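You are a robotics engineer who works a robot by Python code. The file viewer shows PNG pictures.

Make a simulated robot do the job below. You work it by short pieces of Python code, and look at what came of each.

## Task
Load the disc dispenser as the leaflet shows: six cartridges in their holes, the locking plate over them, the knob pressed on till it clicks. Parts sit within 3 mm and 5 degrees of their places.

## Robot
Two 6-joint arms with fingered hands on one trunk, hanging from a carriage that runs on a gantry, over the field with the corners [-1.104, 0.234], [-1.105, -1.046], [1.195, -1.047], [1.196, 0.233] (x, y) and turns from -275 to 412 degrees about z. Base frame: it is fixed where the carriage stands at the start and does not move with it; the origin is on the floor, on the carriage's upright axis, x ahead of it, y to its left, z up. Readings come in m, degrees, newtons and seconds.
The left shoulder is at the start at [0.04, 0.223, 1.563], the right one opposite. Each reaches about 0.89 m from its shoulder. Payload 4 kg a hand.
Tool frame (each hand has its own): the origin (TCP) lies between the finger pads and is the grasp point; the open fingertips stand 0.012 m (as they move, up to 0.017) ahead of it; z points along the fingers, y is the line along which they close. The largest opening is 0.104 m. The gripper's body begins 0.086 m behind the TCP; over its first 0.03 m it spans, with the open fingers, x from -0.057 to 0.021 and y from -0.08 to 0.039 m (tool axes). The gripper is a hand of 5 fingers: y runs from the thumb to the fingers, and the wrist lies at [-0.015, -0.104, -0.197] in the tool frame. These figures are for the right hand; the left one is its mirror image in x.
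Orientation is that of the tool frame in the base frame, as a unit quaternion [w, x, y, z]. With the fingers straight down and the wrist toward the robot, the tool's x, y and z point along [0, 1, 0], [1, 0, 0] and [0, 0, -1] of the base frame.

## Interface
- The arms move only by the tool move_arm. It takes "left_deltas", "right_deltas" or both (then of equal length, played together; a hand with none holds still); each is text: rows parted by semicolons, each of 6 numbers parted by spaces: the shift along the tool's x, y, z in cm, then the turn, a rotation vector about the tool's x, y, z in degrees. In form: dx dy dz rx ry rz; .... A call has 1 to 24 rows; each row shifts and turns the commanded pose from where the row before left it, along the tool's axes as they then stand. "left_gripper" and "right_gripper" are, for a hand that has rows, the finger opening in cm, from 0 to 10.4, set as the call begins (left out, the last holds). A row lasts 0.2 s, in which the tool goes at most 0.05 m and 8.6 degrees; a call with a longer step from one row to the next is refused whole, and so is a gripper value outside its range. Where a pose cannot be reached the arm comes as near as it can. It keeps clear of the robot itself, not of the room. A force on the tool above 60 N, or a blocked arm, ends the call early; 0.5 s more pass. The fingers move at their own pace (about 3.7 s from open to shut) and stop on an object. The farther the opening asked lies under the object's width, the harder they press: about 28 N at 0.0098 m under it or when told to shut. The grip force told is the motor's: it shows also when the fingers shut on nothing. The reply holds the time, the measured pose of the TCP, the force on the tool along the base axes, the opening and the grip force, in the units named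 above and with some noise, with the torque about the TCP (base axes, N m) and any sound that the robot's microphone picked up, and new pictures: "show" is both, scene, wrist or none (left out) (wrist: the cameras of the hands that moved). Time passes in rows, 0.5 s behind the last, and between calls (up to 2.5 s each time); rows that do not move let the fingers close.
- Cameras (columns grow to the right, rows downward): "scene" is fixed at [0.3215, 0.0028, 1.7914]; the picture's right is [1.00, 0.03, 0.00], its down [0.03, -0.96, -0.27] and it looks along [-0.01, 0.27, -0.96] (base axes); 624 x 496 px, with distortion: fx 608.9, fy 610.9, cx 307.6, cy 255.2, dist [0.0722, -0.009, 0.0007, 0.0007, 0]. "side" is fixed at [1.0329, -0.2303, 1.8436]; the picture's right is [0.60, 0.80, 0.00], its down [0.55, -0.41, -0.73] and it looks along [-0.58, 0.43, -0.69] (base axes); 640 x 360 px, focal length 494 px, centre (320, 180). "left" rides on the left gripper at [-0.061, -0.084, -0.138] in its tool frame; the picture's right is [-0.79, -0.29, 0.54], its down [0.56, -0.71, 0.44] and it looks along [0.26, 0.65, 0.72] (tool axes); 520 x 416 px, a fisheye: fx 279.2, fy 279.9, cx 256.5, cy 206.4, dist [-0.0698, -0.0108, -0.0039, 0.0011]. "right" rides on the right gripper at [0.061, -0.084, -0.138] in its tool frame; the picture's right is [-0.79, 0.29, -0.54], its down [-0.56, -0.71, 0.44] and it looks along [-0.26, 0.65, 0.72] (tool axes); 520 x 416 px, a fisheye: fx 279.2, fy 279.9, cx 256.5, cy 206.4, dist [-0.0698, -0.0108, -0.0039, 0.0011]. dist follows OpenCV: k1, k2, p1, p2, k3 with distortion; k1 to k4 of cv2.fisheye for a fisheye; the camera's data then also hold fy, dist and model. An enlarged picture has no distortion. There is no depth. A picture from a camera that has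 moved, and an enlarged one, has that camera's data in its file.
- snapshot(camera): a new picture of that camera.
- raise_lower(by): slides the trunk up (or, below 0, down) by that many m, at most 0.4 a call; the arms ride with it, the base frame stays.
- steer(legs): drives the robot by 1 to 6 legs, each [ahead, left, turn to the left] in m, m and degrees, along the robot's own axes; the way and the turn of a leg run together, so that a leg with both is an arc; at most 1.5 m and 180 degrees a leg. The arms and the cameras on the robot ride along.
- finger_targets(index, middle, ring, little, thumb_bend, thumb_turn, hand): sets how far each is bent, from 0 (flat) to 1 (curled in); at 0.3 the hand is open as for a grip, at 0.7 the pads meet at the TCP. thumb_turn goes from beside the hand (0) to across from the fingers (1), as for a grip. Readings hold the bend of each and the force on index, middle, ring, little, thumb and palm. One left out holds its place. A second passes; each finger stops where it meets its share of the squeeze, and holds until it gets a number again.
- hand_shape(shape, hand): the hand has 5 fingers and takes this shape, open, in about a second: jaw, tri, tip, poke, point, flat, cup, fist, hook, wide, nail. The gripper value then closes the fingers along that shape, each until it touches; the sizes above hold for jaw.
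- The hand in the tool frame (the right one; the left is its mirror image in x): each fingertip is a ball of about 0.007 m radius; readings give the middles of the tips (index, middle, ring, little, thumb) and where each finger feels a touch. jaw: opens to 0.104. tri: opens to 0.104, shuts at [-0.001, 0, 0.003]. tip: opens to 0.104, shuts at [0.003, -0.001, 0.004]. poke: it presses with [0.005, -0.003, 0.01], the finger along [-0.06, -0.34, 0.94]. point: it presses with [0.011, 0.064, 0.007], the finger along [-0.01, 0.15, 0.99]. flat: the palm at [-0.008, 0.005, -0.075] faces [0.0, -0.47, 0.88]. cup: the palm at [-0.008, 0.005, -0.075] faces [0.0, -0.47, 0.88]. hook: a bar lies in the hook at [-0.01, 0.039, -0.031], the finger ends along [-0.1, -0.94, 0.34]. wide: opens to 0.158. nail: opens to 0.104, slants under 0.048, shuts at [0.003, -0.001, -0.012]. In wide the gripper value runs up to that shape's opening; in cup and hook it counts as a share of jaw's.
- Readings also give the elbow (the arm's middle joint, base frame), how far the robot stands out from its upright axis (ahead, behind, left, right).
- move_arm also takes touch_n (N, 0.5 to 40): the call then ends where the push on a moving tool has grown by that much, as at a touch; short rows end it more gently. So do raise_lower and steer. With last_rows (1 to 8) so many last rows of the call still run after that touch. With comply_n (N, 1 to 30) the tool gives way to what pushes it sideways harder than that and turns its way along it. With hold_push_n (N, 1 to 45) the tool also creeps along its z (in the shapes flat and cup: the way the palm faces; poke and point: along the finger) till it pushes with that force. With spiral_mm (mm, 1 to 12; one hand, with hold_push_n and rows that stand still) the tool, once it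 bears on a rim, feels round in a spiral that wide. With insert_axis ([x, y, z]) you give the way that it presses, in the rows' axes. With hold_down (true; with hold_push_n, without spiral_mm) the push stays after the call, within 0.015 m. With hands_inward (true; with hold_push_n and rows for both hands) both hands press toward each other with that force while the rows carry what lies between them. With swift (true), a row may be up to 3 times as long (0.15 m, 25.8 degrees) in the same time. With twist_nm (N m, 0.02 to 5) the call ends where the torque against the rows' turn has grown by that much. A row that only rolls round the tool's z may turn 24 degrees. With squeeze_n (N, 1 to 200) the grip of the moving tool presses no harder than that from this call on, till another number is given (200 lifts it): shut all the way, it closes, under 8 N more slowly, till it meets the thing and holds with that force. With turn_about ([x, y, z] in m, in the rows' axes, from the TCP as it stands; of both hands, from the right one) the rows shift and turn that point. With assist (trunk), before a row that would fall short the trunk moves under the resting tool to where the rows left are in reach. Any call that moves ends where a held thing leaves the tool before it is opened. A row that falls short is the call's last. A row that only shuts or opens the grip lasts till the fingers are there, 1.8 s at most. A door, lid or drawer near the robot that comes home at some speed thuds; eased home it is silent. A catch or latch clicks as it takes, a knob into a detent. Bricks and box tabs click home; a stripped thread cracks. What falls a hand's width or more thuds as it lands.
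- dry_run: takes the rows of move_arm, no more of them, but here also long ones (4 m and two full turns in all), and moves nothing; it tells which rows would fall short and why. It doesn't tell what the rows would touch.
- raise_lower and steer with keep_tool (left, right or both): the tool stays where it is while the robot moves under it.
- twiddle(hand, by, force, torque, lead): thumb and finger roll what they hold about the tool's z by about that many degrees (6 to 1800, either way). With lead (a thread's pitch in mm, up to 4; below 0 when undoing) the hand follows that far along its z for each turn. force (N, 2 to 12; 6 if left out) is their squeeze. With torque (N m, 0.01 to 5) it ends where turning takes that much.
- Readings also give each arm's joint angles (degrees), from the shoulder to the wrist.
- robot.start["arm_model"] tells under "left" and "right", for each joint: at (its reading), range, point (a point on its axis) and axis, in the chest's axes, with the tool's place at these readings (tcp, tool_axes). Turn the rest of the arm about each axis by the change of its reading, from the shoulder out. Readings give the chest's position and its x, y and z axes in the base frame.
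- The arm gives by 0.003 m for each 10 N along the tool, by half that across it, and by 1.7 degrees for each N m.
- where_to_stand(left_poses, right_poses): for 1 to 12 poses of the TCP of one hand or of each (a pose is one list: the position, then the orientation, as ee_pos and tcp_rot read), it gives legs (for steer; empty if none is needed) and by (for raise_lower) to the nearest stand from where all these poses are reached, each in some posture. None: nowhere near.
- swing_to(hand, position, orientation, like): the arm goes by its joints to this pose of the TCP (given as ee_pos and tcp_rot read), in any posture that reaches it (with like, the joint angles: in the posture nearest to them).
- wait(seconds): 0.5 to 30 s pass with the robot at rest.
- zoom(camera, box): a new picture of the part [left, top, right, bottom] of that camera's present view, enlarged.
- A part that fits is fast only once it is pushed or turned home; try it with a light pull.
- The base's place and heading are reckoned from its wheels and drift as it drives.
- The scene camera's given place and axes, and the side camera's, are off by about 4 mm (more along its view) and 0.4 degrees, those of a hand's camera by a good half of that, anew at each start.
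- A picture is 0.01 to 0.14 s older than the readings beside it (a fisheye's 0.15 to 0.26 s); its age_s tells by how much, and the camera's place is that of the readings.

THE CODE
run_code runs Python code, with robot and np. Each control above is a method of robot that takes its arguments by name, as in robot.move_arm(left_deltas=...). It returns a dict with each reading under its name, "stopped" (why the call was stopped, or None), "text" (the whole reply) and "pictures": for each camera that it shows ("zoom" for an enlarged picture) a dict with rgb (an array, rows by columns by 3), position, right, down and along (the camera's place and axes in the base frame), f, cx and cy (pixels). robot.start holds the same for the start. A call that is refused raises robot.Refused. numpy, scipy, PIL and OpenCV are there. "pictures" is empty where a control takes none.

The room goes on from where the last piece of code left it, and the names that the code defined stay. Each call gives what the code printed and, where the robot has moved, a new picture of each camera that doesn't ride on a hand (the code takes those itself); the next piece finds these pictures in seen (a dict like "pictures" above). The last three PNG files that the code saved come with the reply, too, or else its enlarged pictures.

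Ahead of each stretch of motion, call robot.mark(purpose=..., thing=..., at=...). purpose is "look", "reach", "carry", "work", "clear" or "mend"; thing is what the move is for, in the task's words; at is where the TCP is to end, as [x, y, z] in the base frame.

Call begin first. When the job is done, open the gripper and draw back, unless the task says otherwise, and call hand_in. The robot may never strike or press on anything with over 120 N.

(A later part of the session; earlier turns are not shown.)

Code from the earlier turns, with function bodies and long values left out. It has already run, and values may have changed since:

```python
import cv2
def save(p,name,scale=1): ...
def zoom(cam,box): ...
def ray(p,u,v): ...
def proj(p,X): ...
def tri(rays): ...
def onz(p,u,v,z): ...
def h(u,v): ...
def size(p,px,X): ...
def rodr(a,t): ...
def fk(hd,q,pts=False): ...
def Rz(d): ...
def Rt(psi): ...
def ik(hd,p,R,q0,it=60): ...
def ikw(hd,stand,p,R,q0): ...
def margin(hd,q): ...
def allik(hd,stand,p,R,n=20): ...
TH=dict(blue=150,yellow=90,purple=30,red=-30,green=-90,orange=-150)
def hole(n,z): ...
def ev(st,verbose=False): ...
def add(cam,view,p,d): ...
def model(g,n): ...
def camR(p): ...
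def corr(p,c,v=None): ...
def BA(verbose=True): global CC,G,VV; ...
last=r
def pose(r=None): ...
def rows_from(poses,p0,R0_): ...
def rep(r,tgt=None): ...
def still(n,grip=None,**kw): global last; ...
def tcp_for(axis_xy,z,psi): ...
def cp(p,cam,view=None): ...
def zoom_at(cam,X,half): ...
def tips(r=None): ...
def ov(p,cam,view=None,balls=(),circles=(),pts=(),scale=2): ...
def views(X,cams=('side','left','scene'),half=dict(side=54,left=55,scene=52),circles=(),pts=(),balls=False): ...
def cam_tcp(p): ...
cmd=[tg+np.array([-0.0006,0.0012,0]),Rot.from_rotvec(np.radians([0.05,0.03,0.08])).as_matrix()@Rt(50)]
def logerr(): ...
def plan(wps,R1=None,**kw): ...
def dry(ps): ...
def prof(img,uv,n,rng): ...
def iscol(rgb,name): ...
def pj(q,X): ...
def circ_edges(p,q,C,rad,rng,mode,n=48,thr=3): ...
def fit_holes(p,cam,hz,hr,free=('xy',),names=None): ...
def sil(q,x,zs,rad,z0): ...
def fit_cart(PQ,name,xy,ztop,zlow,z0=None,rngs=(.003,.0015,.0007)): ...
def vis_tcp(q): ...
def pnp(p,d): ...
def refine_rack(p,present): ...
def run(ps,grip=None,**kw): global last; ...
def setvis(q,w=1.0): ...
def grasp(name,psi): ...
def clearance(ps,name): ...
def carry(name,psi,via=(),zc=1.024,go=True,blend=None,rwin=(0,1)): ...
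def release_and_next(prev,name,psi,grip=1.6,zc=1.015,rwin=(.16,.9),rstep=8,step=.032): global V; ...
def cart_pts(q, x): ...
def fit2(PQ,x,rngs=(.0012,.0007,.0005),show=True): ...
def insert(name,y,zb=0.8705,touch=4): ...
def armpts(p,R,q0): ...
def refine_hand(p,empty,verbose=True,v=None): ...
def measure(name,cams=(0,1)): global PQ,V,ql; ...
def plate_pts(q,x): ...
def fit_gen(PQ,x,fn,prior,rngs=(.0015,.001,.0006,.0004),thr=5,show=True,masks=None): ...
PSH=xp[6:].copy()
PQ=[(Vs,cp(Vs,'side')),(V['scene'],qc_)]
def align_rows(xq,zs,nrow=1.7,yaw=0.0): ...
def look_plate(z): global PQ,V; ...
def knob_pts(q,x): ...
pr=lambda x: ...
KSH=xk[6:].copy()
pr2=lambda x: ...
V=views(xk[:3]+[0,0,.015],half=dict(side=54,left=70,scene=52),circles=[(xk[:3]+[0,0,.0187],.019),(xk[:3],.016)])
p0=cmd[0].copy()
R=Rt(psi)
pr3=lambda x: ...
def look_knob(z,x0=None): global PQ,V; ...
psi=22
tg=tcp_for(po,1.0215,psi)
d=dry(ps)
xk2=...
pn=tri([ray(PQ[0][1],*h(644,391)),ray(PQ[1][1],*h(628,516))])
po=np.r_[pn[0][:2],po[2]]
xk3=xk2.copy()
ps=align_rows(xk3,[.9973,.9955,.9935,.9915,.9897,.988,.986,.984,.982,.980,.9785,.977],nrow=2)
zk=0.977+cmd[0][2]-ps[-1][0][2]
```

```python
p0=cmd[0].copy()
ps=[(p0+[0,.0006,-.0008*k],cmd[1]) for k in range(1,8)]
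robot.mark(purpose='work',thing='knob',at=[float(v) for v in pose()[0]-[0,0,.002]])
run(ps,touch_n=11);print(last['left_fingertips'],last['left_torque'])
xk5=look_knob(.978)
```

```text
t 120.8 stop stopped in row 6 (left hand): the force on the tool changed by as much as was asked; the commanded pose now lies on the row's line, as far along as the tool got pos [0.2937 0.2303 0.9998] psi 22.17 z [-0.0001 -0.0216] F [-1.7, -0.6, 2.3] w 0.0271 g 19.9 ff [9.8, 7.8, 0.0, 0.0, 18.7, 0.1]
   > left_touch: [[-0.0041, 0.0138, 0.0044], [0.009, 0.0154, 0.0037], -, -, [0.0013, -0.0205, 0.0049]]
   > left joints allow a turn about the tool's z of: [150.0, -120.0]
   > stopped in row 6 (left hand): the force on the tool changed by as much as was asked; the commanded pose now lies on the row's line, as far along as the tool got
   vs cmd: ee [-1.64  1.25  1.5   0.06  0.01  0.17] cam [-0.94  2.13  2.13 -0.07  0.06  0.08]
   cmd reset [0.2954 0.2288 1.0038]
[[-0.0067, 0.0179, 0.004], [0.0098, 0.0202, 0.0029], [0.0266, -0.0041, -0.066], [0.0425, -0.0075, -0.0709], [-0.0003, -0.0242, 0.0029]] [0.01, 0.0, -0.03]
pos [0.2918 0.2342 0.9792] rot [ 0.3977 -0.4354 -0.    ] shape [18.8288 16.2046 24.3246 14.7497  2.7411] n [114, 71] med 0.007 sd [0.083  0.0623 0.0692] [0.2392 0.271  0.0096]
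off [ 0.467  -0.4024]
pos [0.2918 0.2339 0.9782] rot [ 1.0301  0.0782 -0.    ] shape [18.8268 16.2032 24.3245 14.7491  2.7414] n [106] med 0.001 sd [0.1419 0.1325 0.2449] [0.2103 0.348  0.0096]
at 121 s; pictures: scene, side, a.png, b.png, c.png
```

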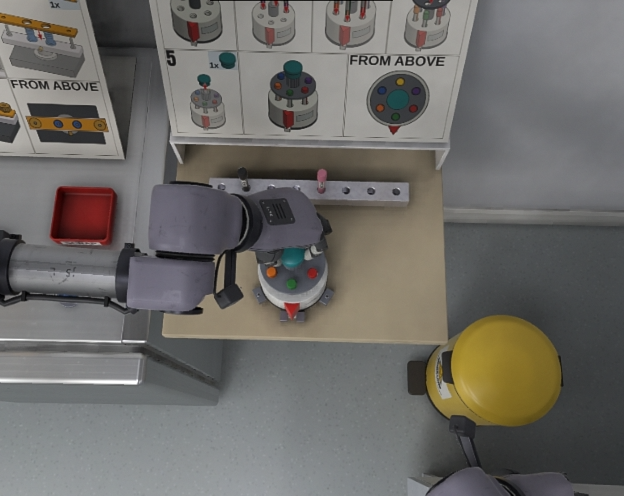

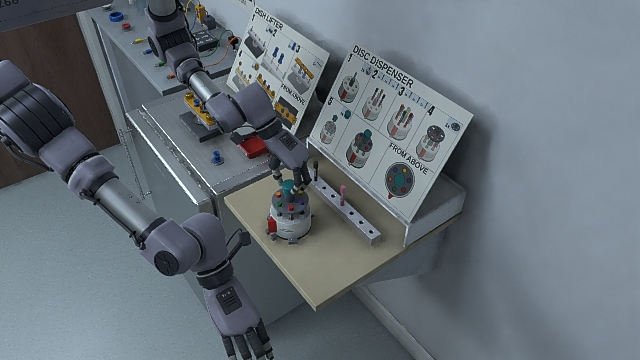

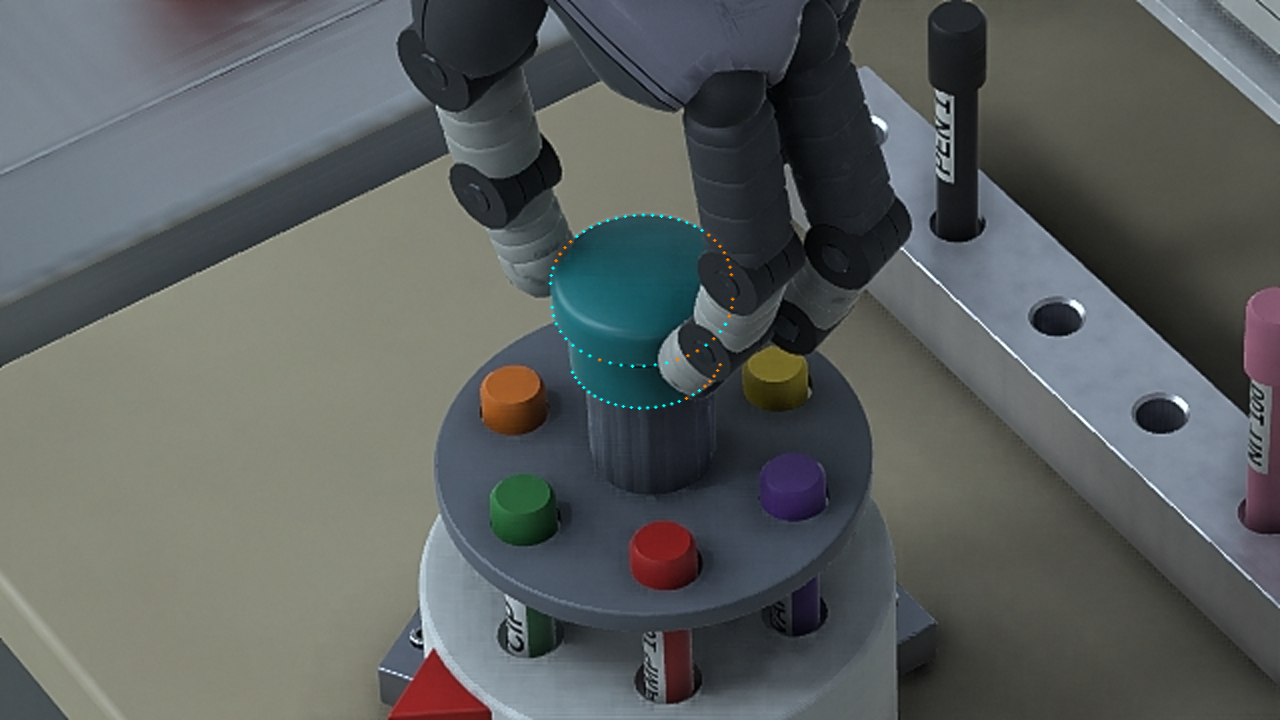

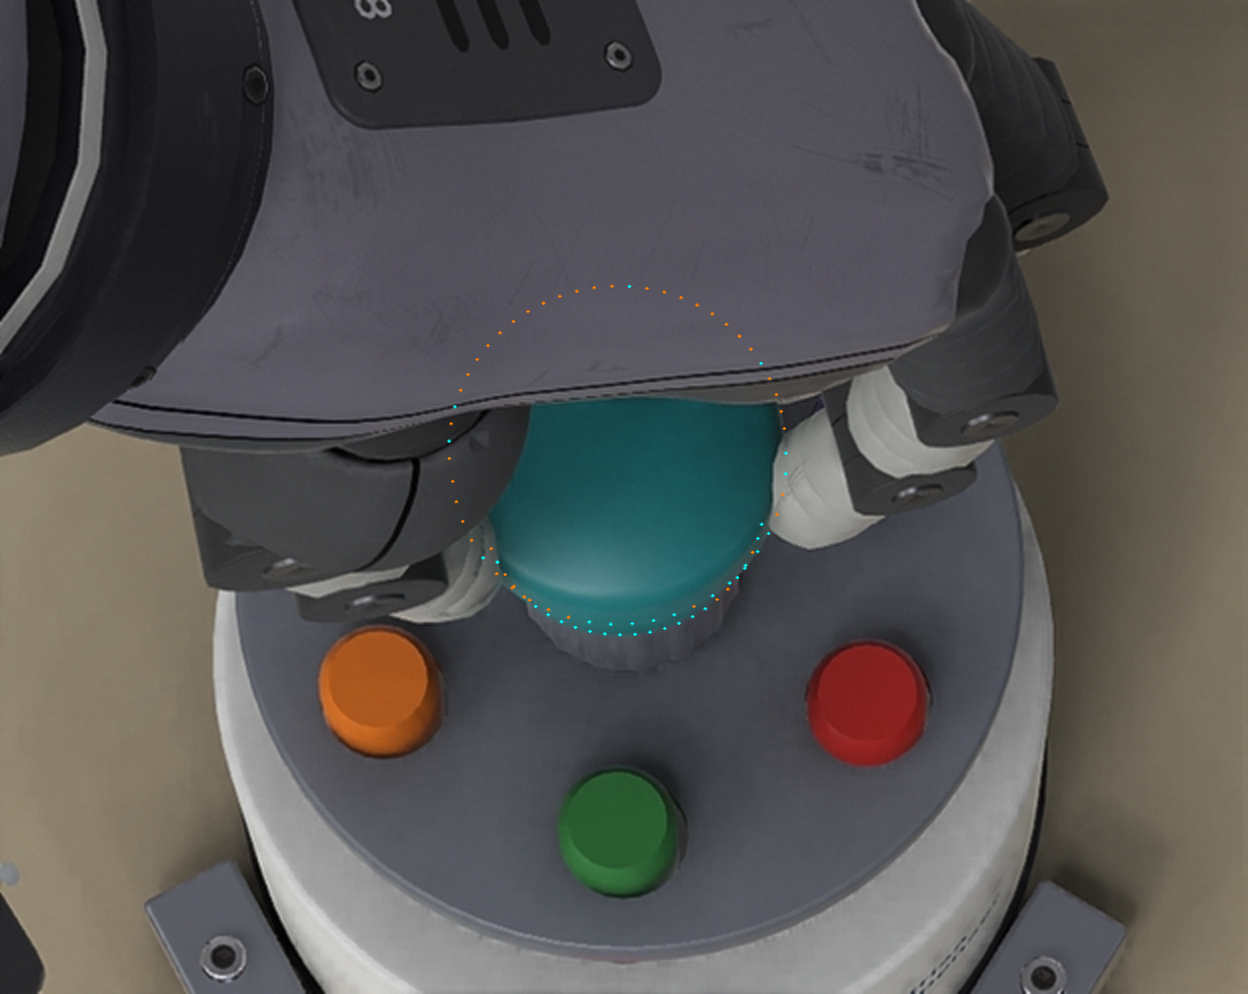

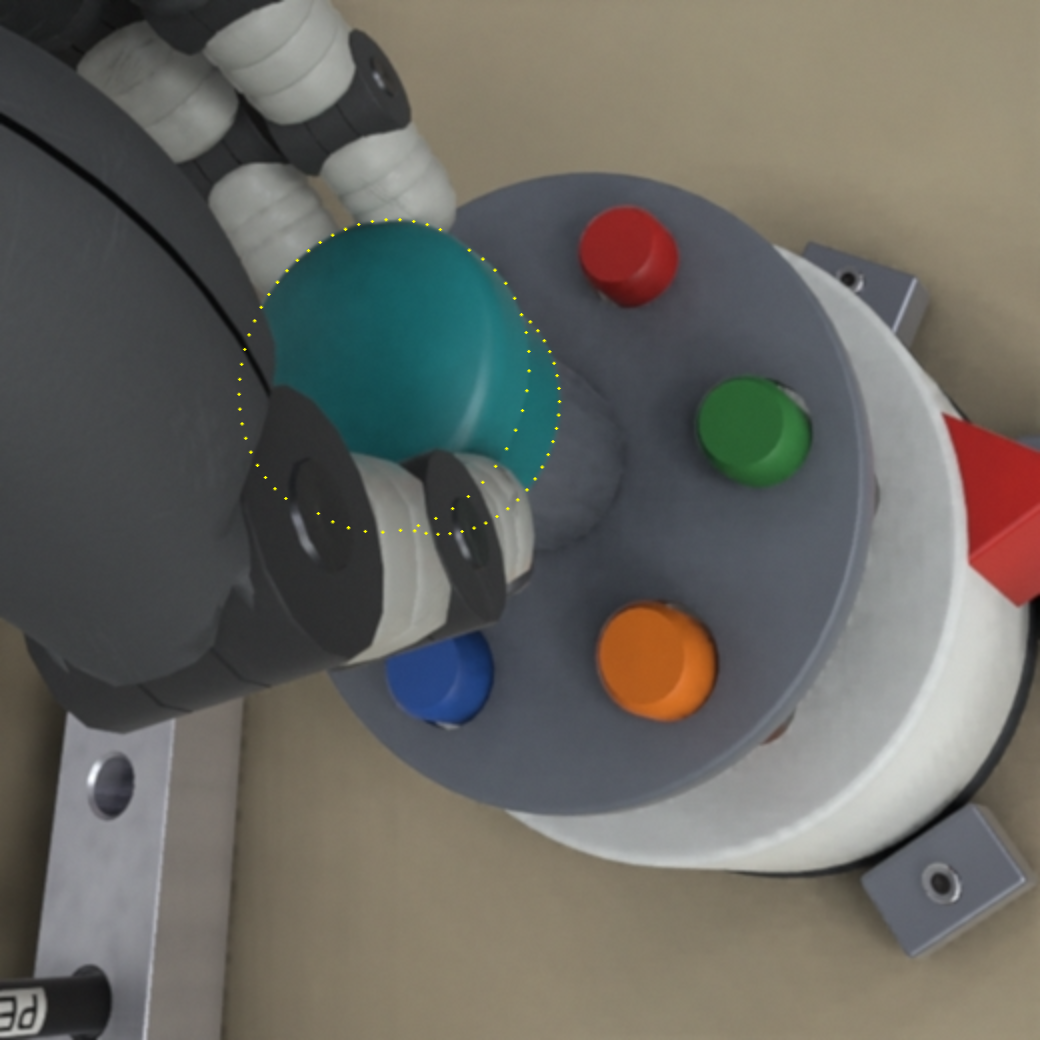

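```python
p0=cmd[0].copy()
ps=[(p0+[-.0002,0,dz],cmd[1]) for dz in (.0007,.0014,.0021,.0021,.0021)]
robot.mark(purpose='work',thing='knob',at=[float(v) for v in pose()[0]+[0,0,.001]])
run(ps);print(last['left_fingertips'],last['left_torque'])
xk6=look_knob(.979)
xpl=fit_gen(PQ,np.r_[po[:2],.9495,0,0,0,PSH],plate_pts,lambda x:np.tile((x[6:]-PSH)/.001,6),rngs=(.002,.0012,.0007,.0005,.0004),thr=3,show=False)
```

```text
t 121.9 stop None pos [0.2929 0.2301 1.0001] psi 22.01 z [ 0.0027 -0.0211] F [1.7, 0.3, -3.7] w 0.0268 g 20.2 ff [10.0, 8.0, 0.1, 0.0, 16.1, 0.1]
   > left_mean force: [1.42, 0.17, -2.17]
   > left_touch: [[-0.0045, 0.0138, 0.0055], [0.0087, 0.0173, 0.0045], -, -, [0.0005, -0.0188, 0.0034]]
   > right_mean force: [-0.42, -0.21, -0.15]
   > left joints allow a turn about the tool's z of: [150.0, -120.0]
   vs cmd: ee [-2.34  1.35 -5.8   0.09 -0.15  0.02] cam [-2.54  2.33 -5.17  0.01  0.04  0.01]
[[-0.0071, 0.0189, 0.0044], [0.0096, 0.0217, 0.0038], [0.0266, -0.0041, -0.066], [0.0425, -0.0075, -0.0709], [-0.0003, -0.0242, 0.0029]] [0.05, -0.07, -0.07]
pos [0.2916 0.2342 0.9791] rot [ 0.1363  0.1651 -0.    ] shape [18.8296 16.2044 24.3243 14.7495  2.7414] n [113, 71] med 0.026 sd [0.0888 0.0635 0.0776] [0.2289 0.3103 0.0096]
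off [ 0.2852 -0.4104]
pos [0.2911 0.2339 0.9782] rot [0.908  0.1573 0.    ] shape [18.8278 16.2026 24.3242 14.7491  2.7415] n [103] med 0.002 sd [0.1522 0.1306 0.2498] [0.2108 0.4016 0.0096]
pos [0.2917 0.2346 0.9494] rot [ 0.0519 -0.0067  0.7498] shape [ 7.5406  5.4507 46.7795 27.9154] n [200, 131] med 0.101 sd [0.0374 0.0322 0.0606] [0.0887 0.0775 0.0627]
at 122 s; pictures: scene, side, a.png, b.png, c.png
```

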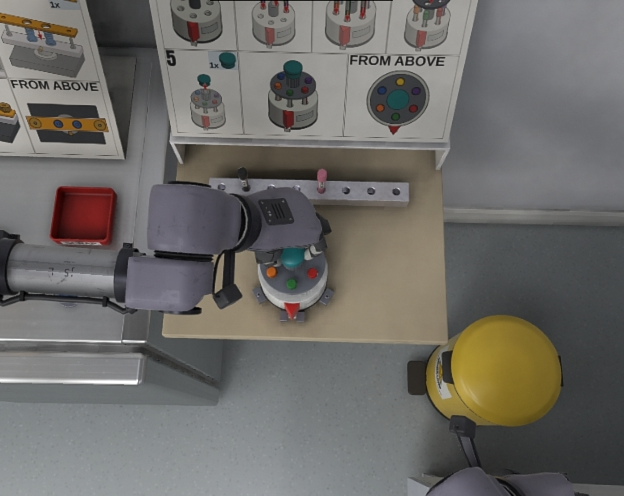

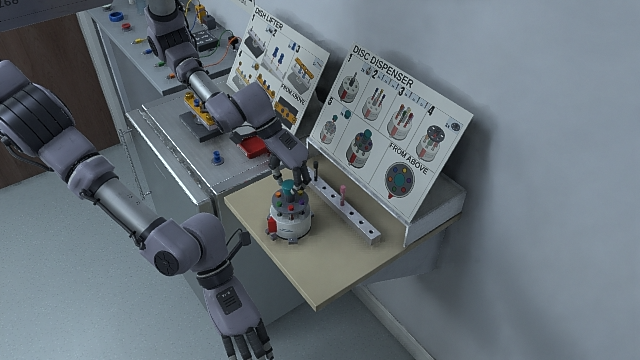

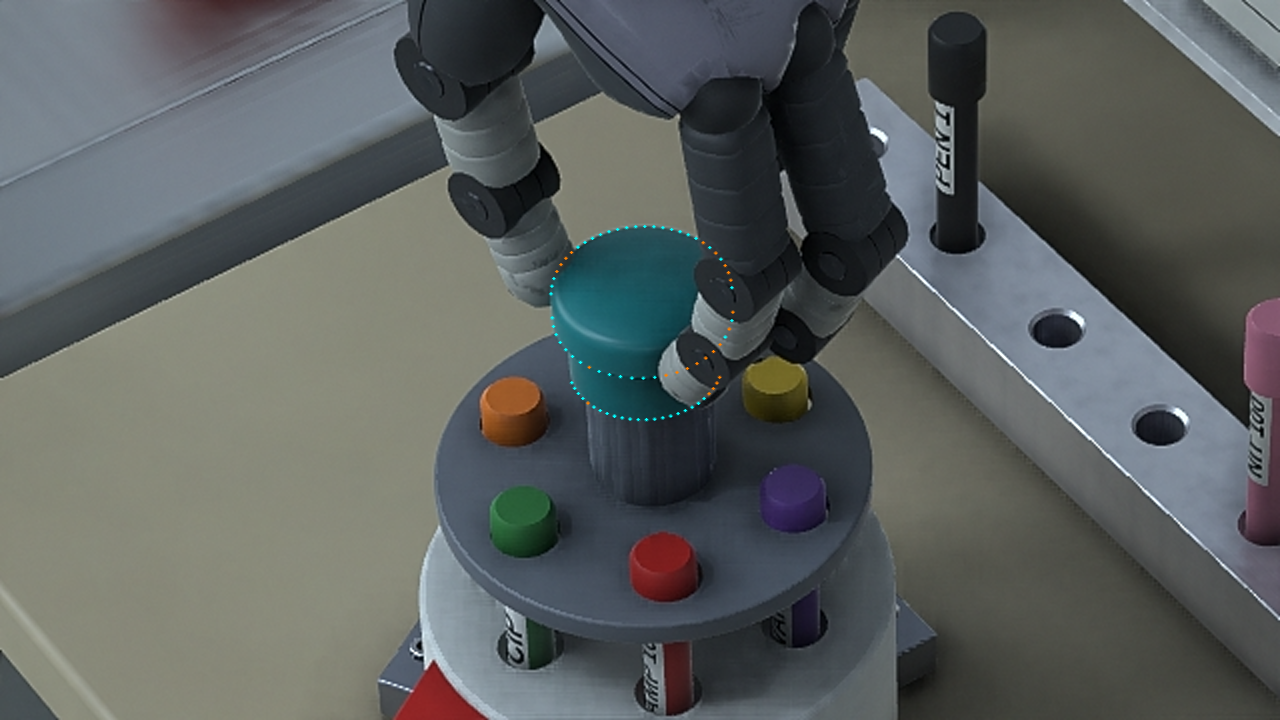

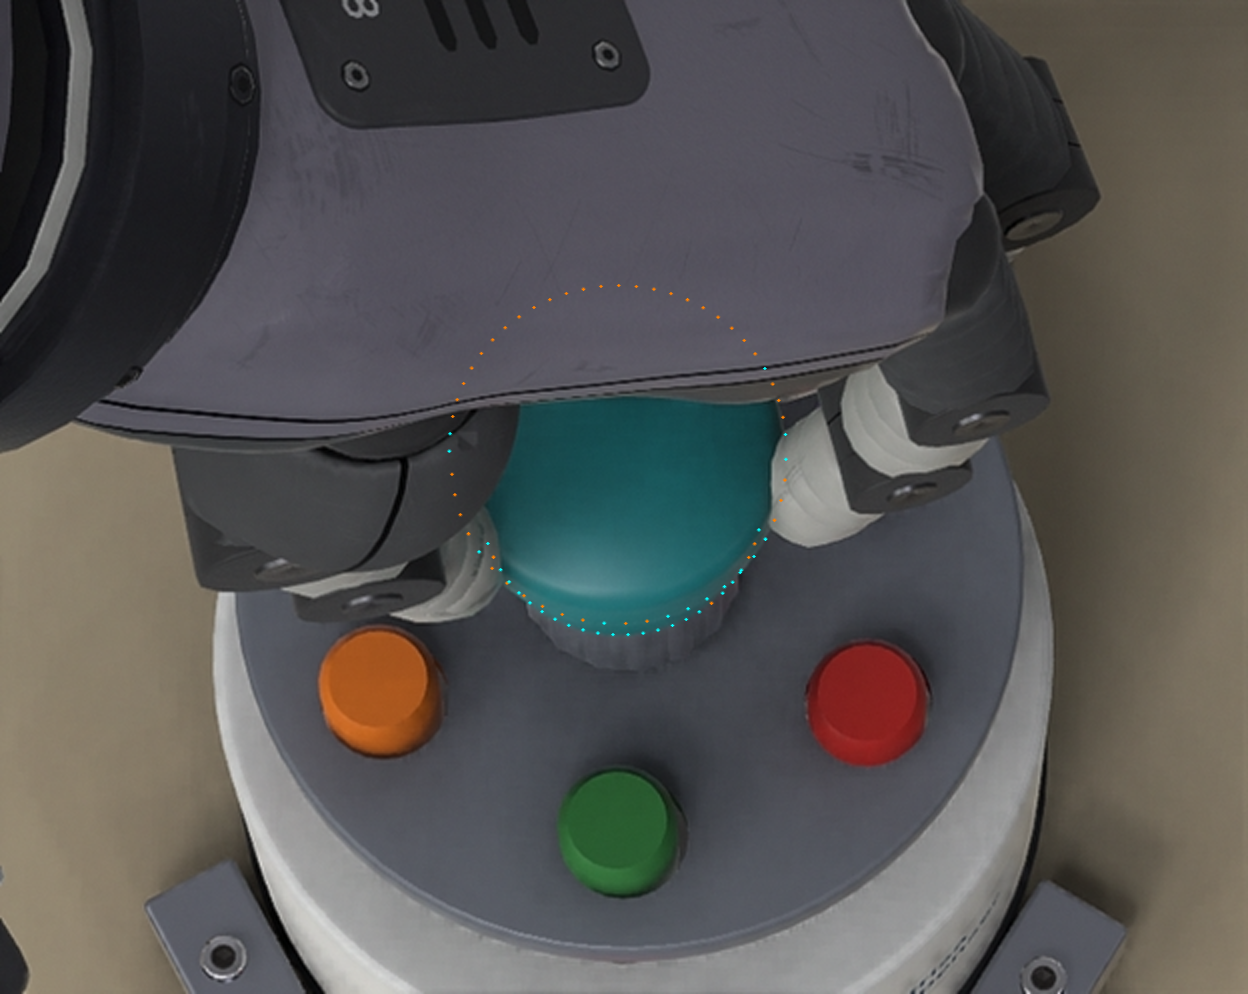

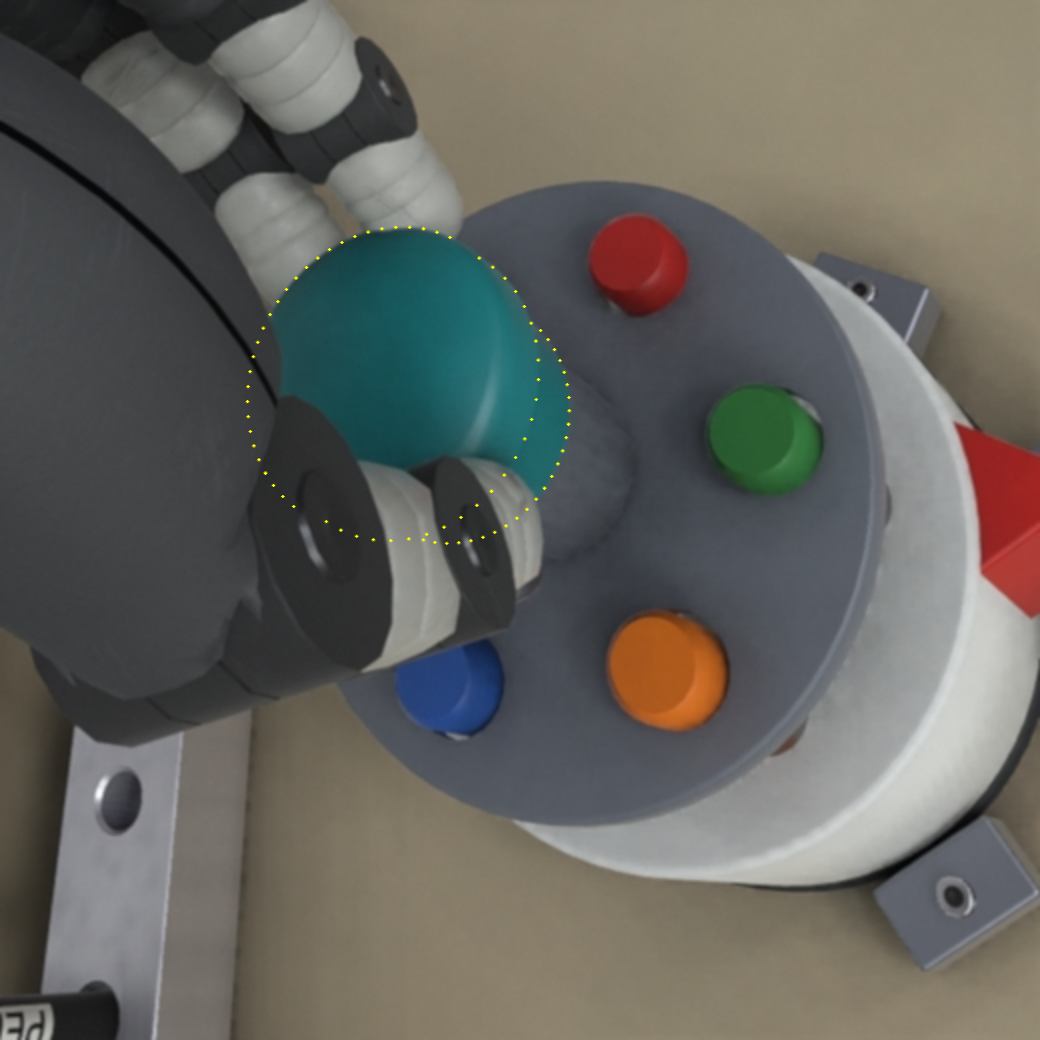

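```python
cmd[0]=pose()[0].copy();end=np.array([0.28,0.285,1.13])
robot.mark(purpose='clear',thing='knob',at=[float(v) for v in end])
still(1,grip=4.6)
ps=plan([cmd[0]+[0,0,.06],end],Rt(10),blend=.03,step=.03,rwin=(.2,1))
d=dry(ps);print(len(ps),d.split('\n')[0])
if last['left_width']>.04 and max(last['left_finger forces'])<.8 and d.startswith('every row'):
    run(ps,grip=8.5)
X=np.r_[po[:2],.945];Vs=zoom_at('side',X,60);Vc=zoom_at('scene',X,56)
PQ=[(Vs,cp(Vs,'side')),(Vc,cp(Vc,'scene'))]
fit_gen(PQ,np.r_[po[:2],.9791,0,0,0,KSH],knob_pts,pr3,thr=3,show=False)
fit_gen(PQ,np.r_[po[:2],.9495,0,0,0,PSH],plate_pts,lambda x:np.tile((x[6:]-PSH)/.001,6),thr=3,show=False)
ci=[(np.r_[model(G,'d_'+n)[:2],.957],.006) for n in TH]
save(ov(Vs,'side',circles=ci),'a.png');save(ov(Vc,'scene',circles=ci),'b.png')
save(zoom('scene',[150,50,470,345]),'c.png',2)
```

```text
t 124.3 stop None pos [0.2909 0.2294 1.0003] psi 22.01 z [-0.0001 -0.0216] F [-0.3, -0.8, -0.2] w 0.0468 g 0.0 ff [0.0, 0.1, 0.0, 0.0, 0.1, 0.2]
   > left_mean force: [0.24, 0.04, -0.64]
   > right_mean force: [0.18, 0.06, 0.02]
   > left joints allow a turn about the tool's z of: [150.0, -120.0]
7 every row is in reach
t 126.2 stop None pos [0.2809 0.285  1.1323] psi 10.14 z [-0.0028 -0.0002] F [0.2, -0.3, -0.1] w 0.0846 g 0.0 ff [0.1, 0.0, 0.1, 0.0, 0.1, 0.1]
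   > left joints allow a turn about the tool's z of: [20.0, -90.0]
   vs cmd: ee [ 0.9   0.    2.3  -0.01  0.16  0.14] cam [1.92 0.45 2.6  0.1  0.3  0.14]
pos [0.2916 0.2341 0.9791] rot [ 0.0851 -0.2315  0.    ] shape [18.8261 16.2042 24.3243 14.7497  2.7417] n [152, 110] med 0.026 sd [0.079  0.0608 0.062 ] [0.2178 0.2309 0.0096]
pos [0.2918 0.2346 0.9495] rot [-0.0076 -0.0784  0.7984] shape [ 7.579   5.4463 46.7705 27.9317] n [183, 203] med 0.096 sd [0.0249 0.0254 0.0491] [0.0754 0.0819 0.0478]
at 126 s; pictures: scene, side, a.png, b.png, c.png
```

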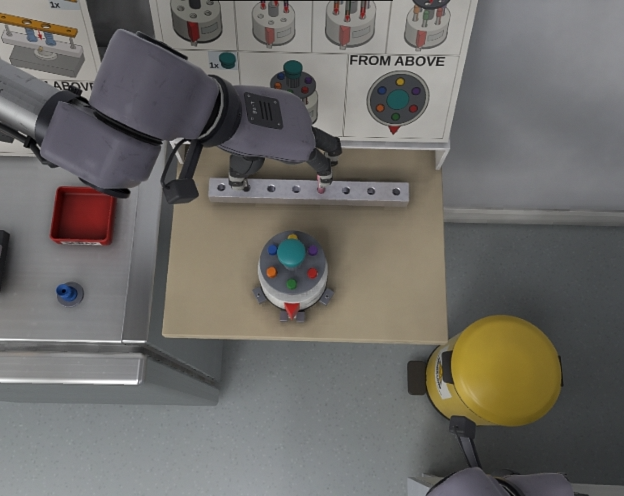

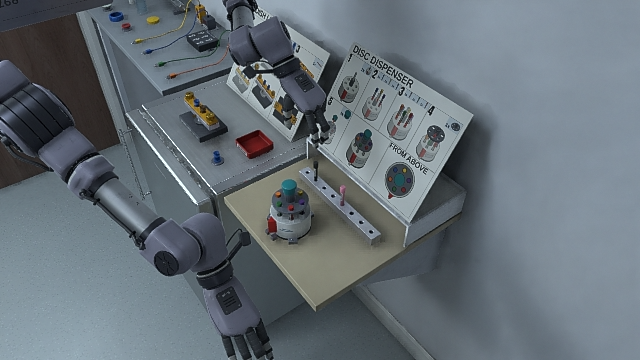

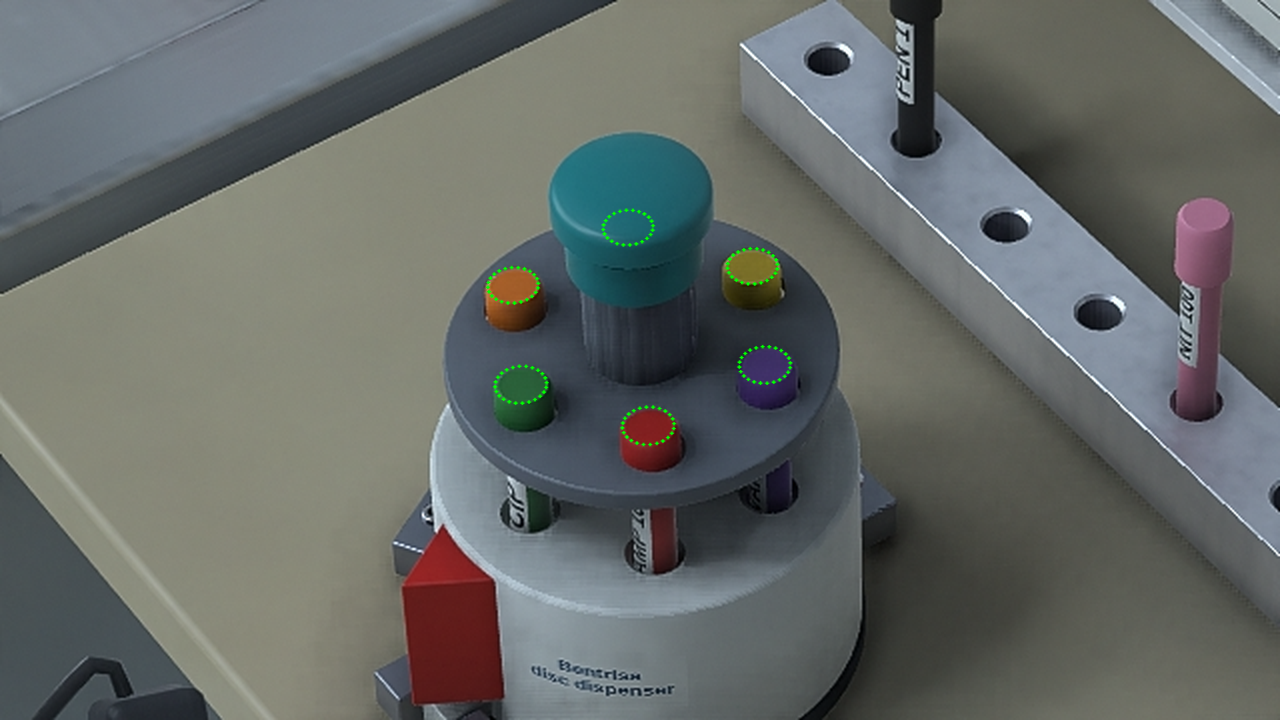

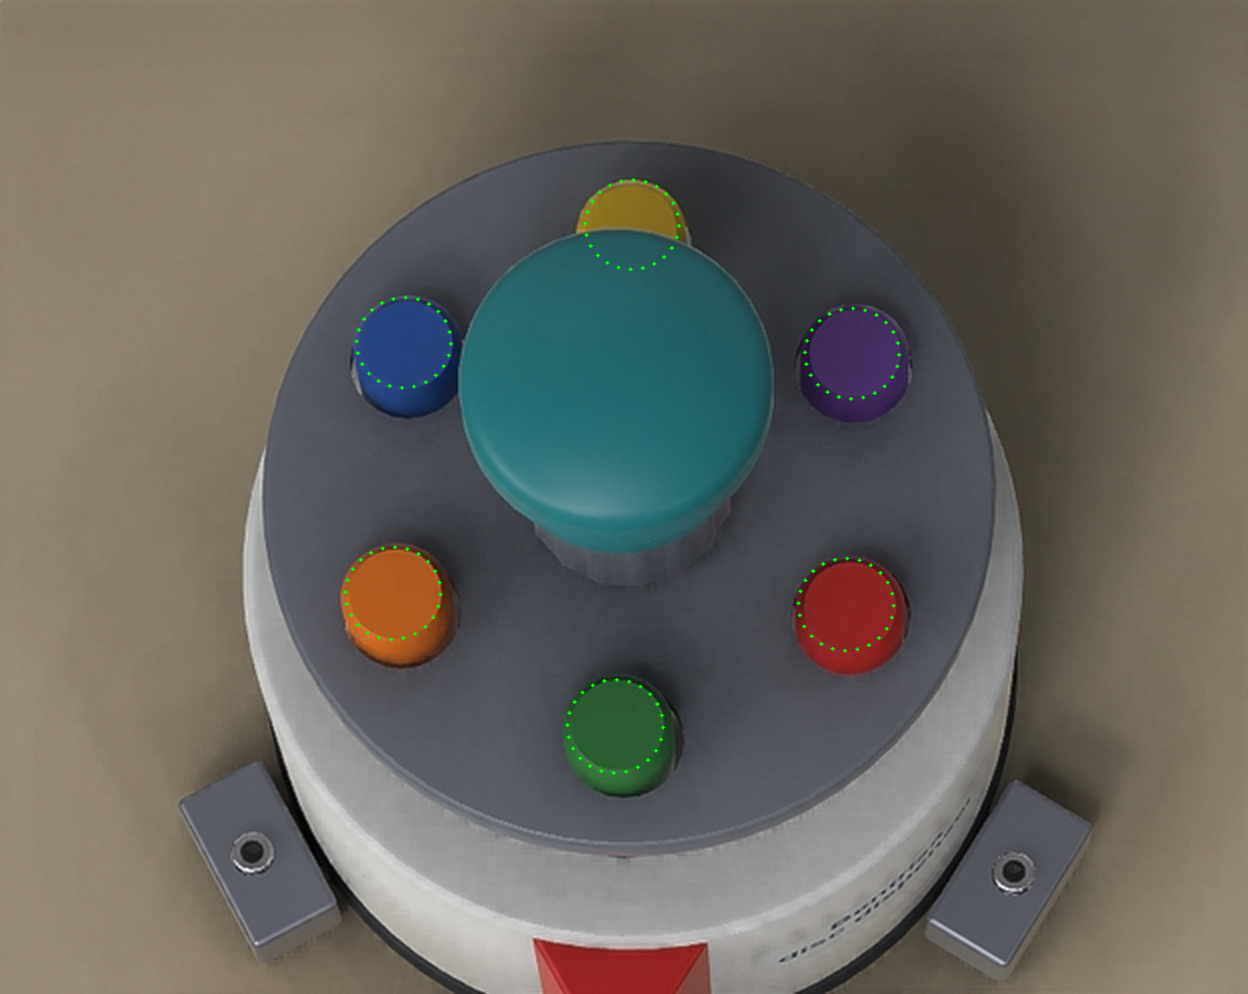

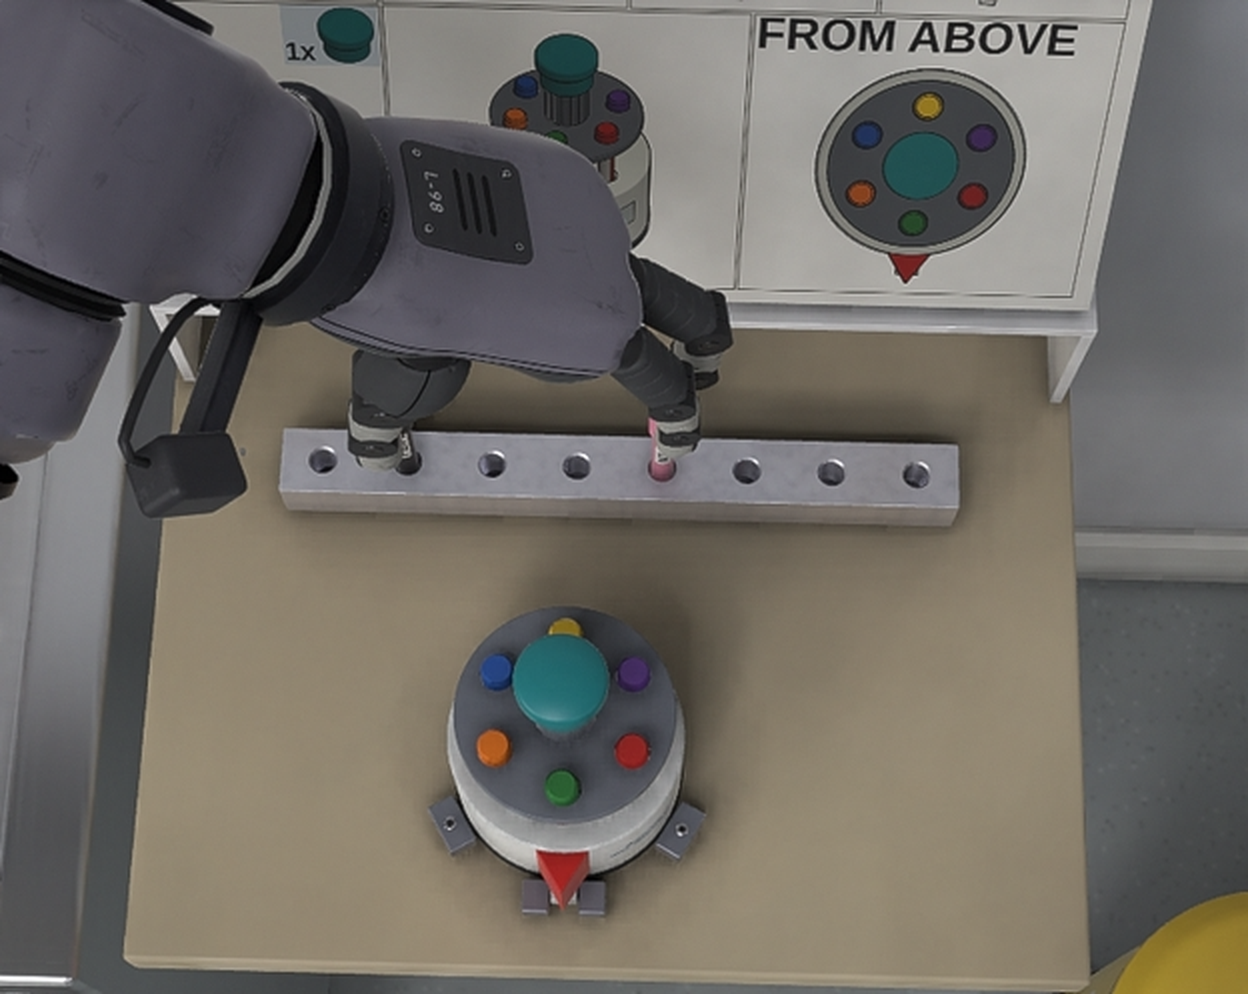

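Request:
hand_in()

```text
Handed in.
```

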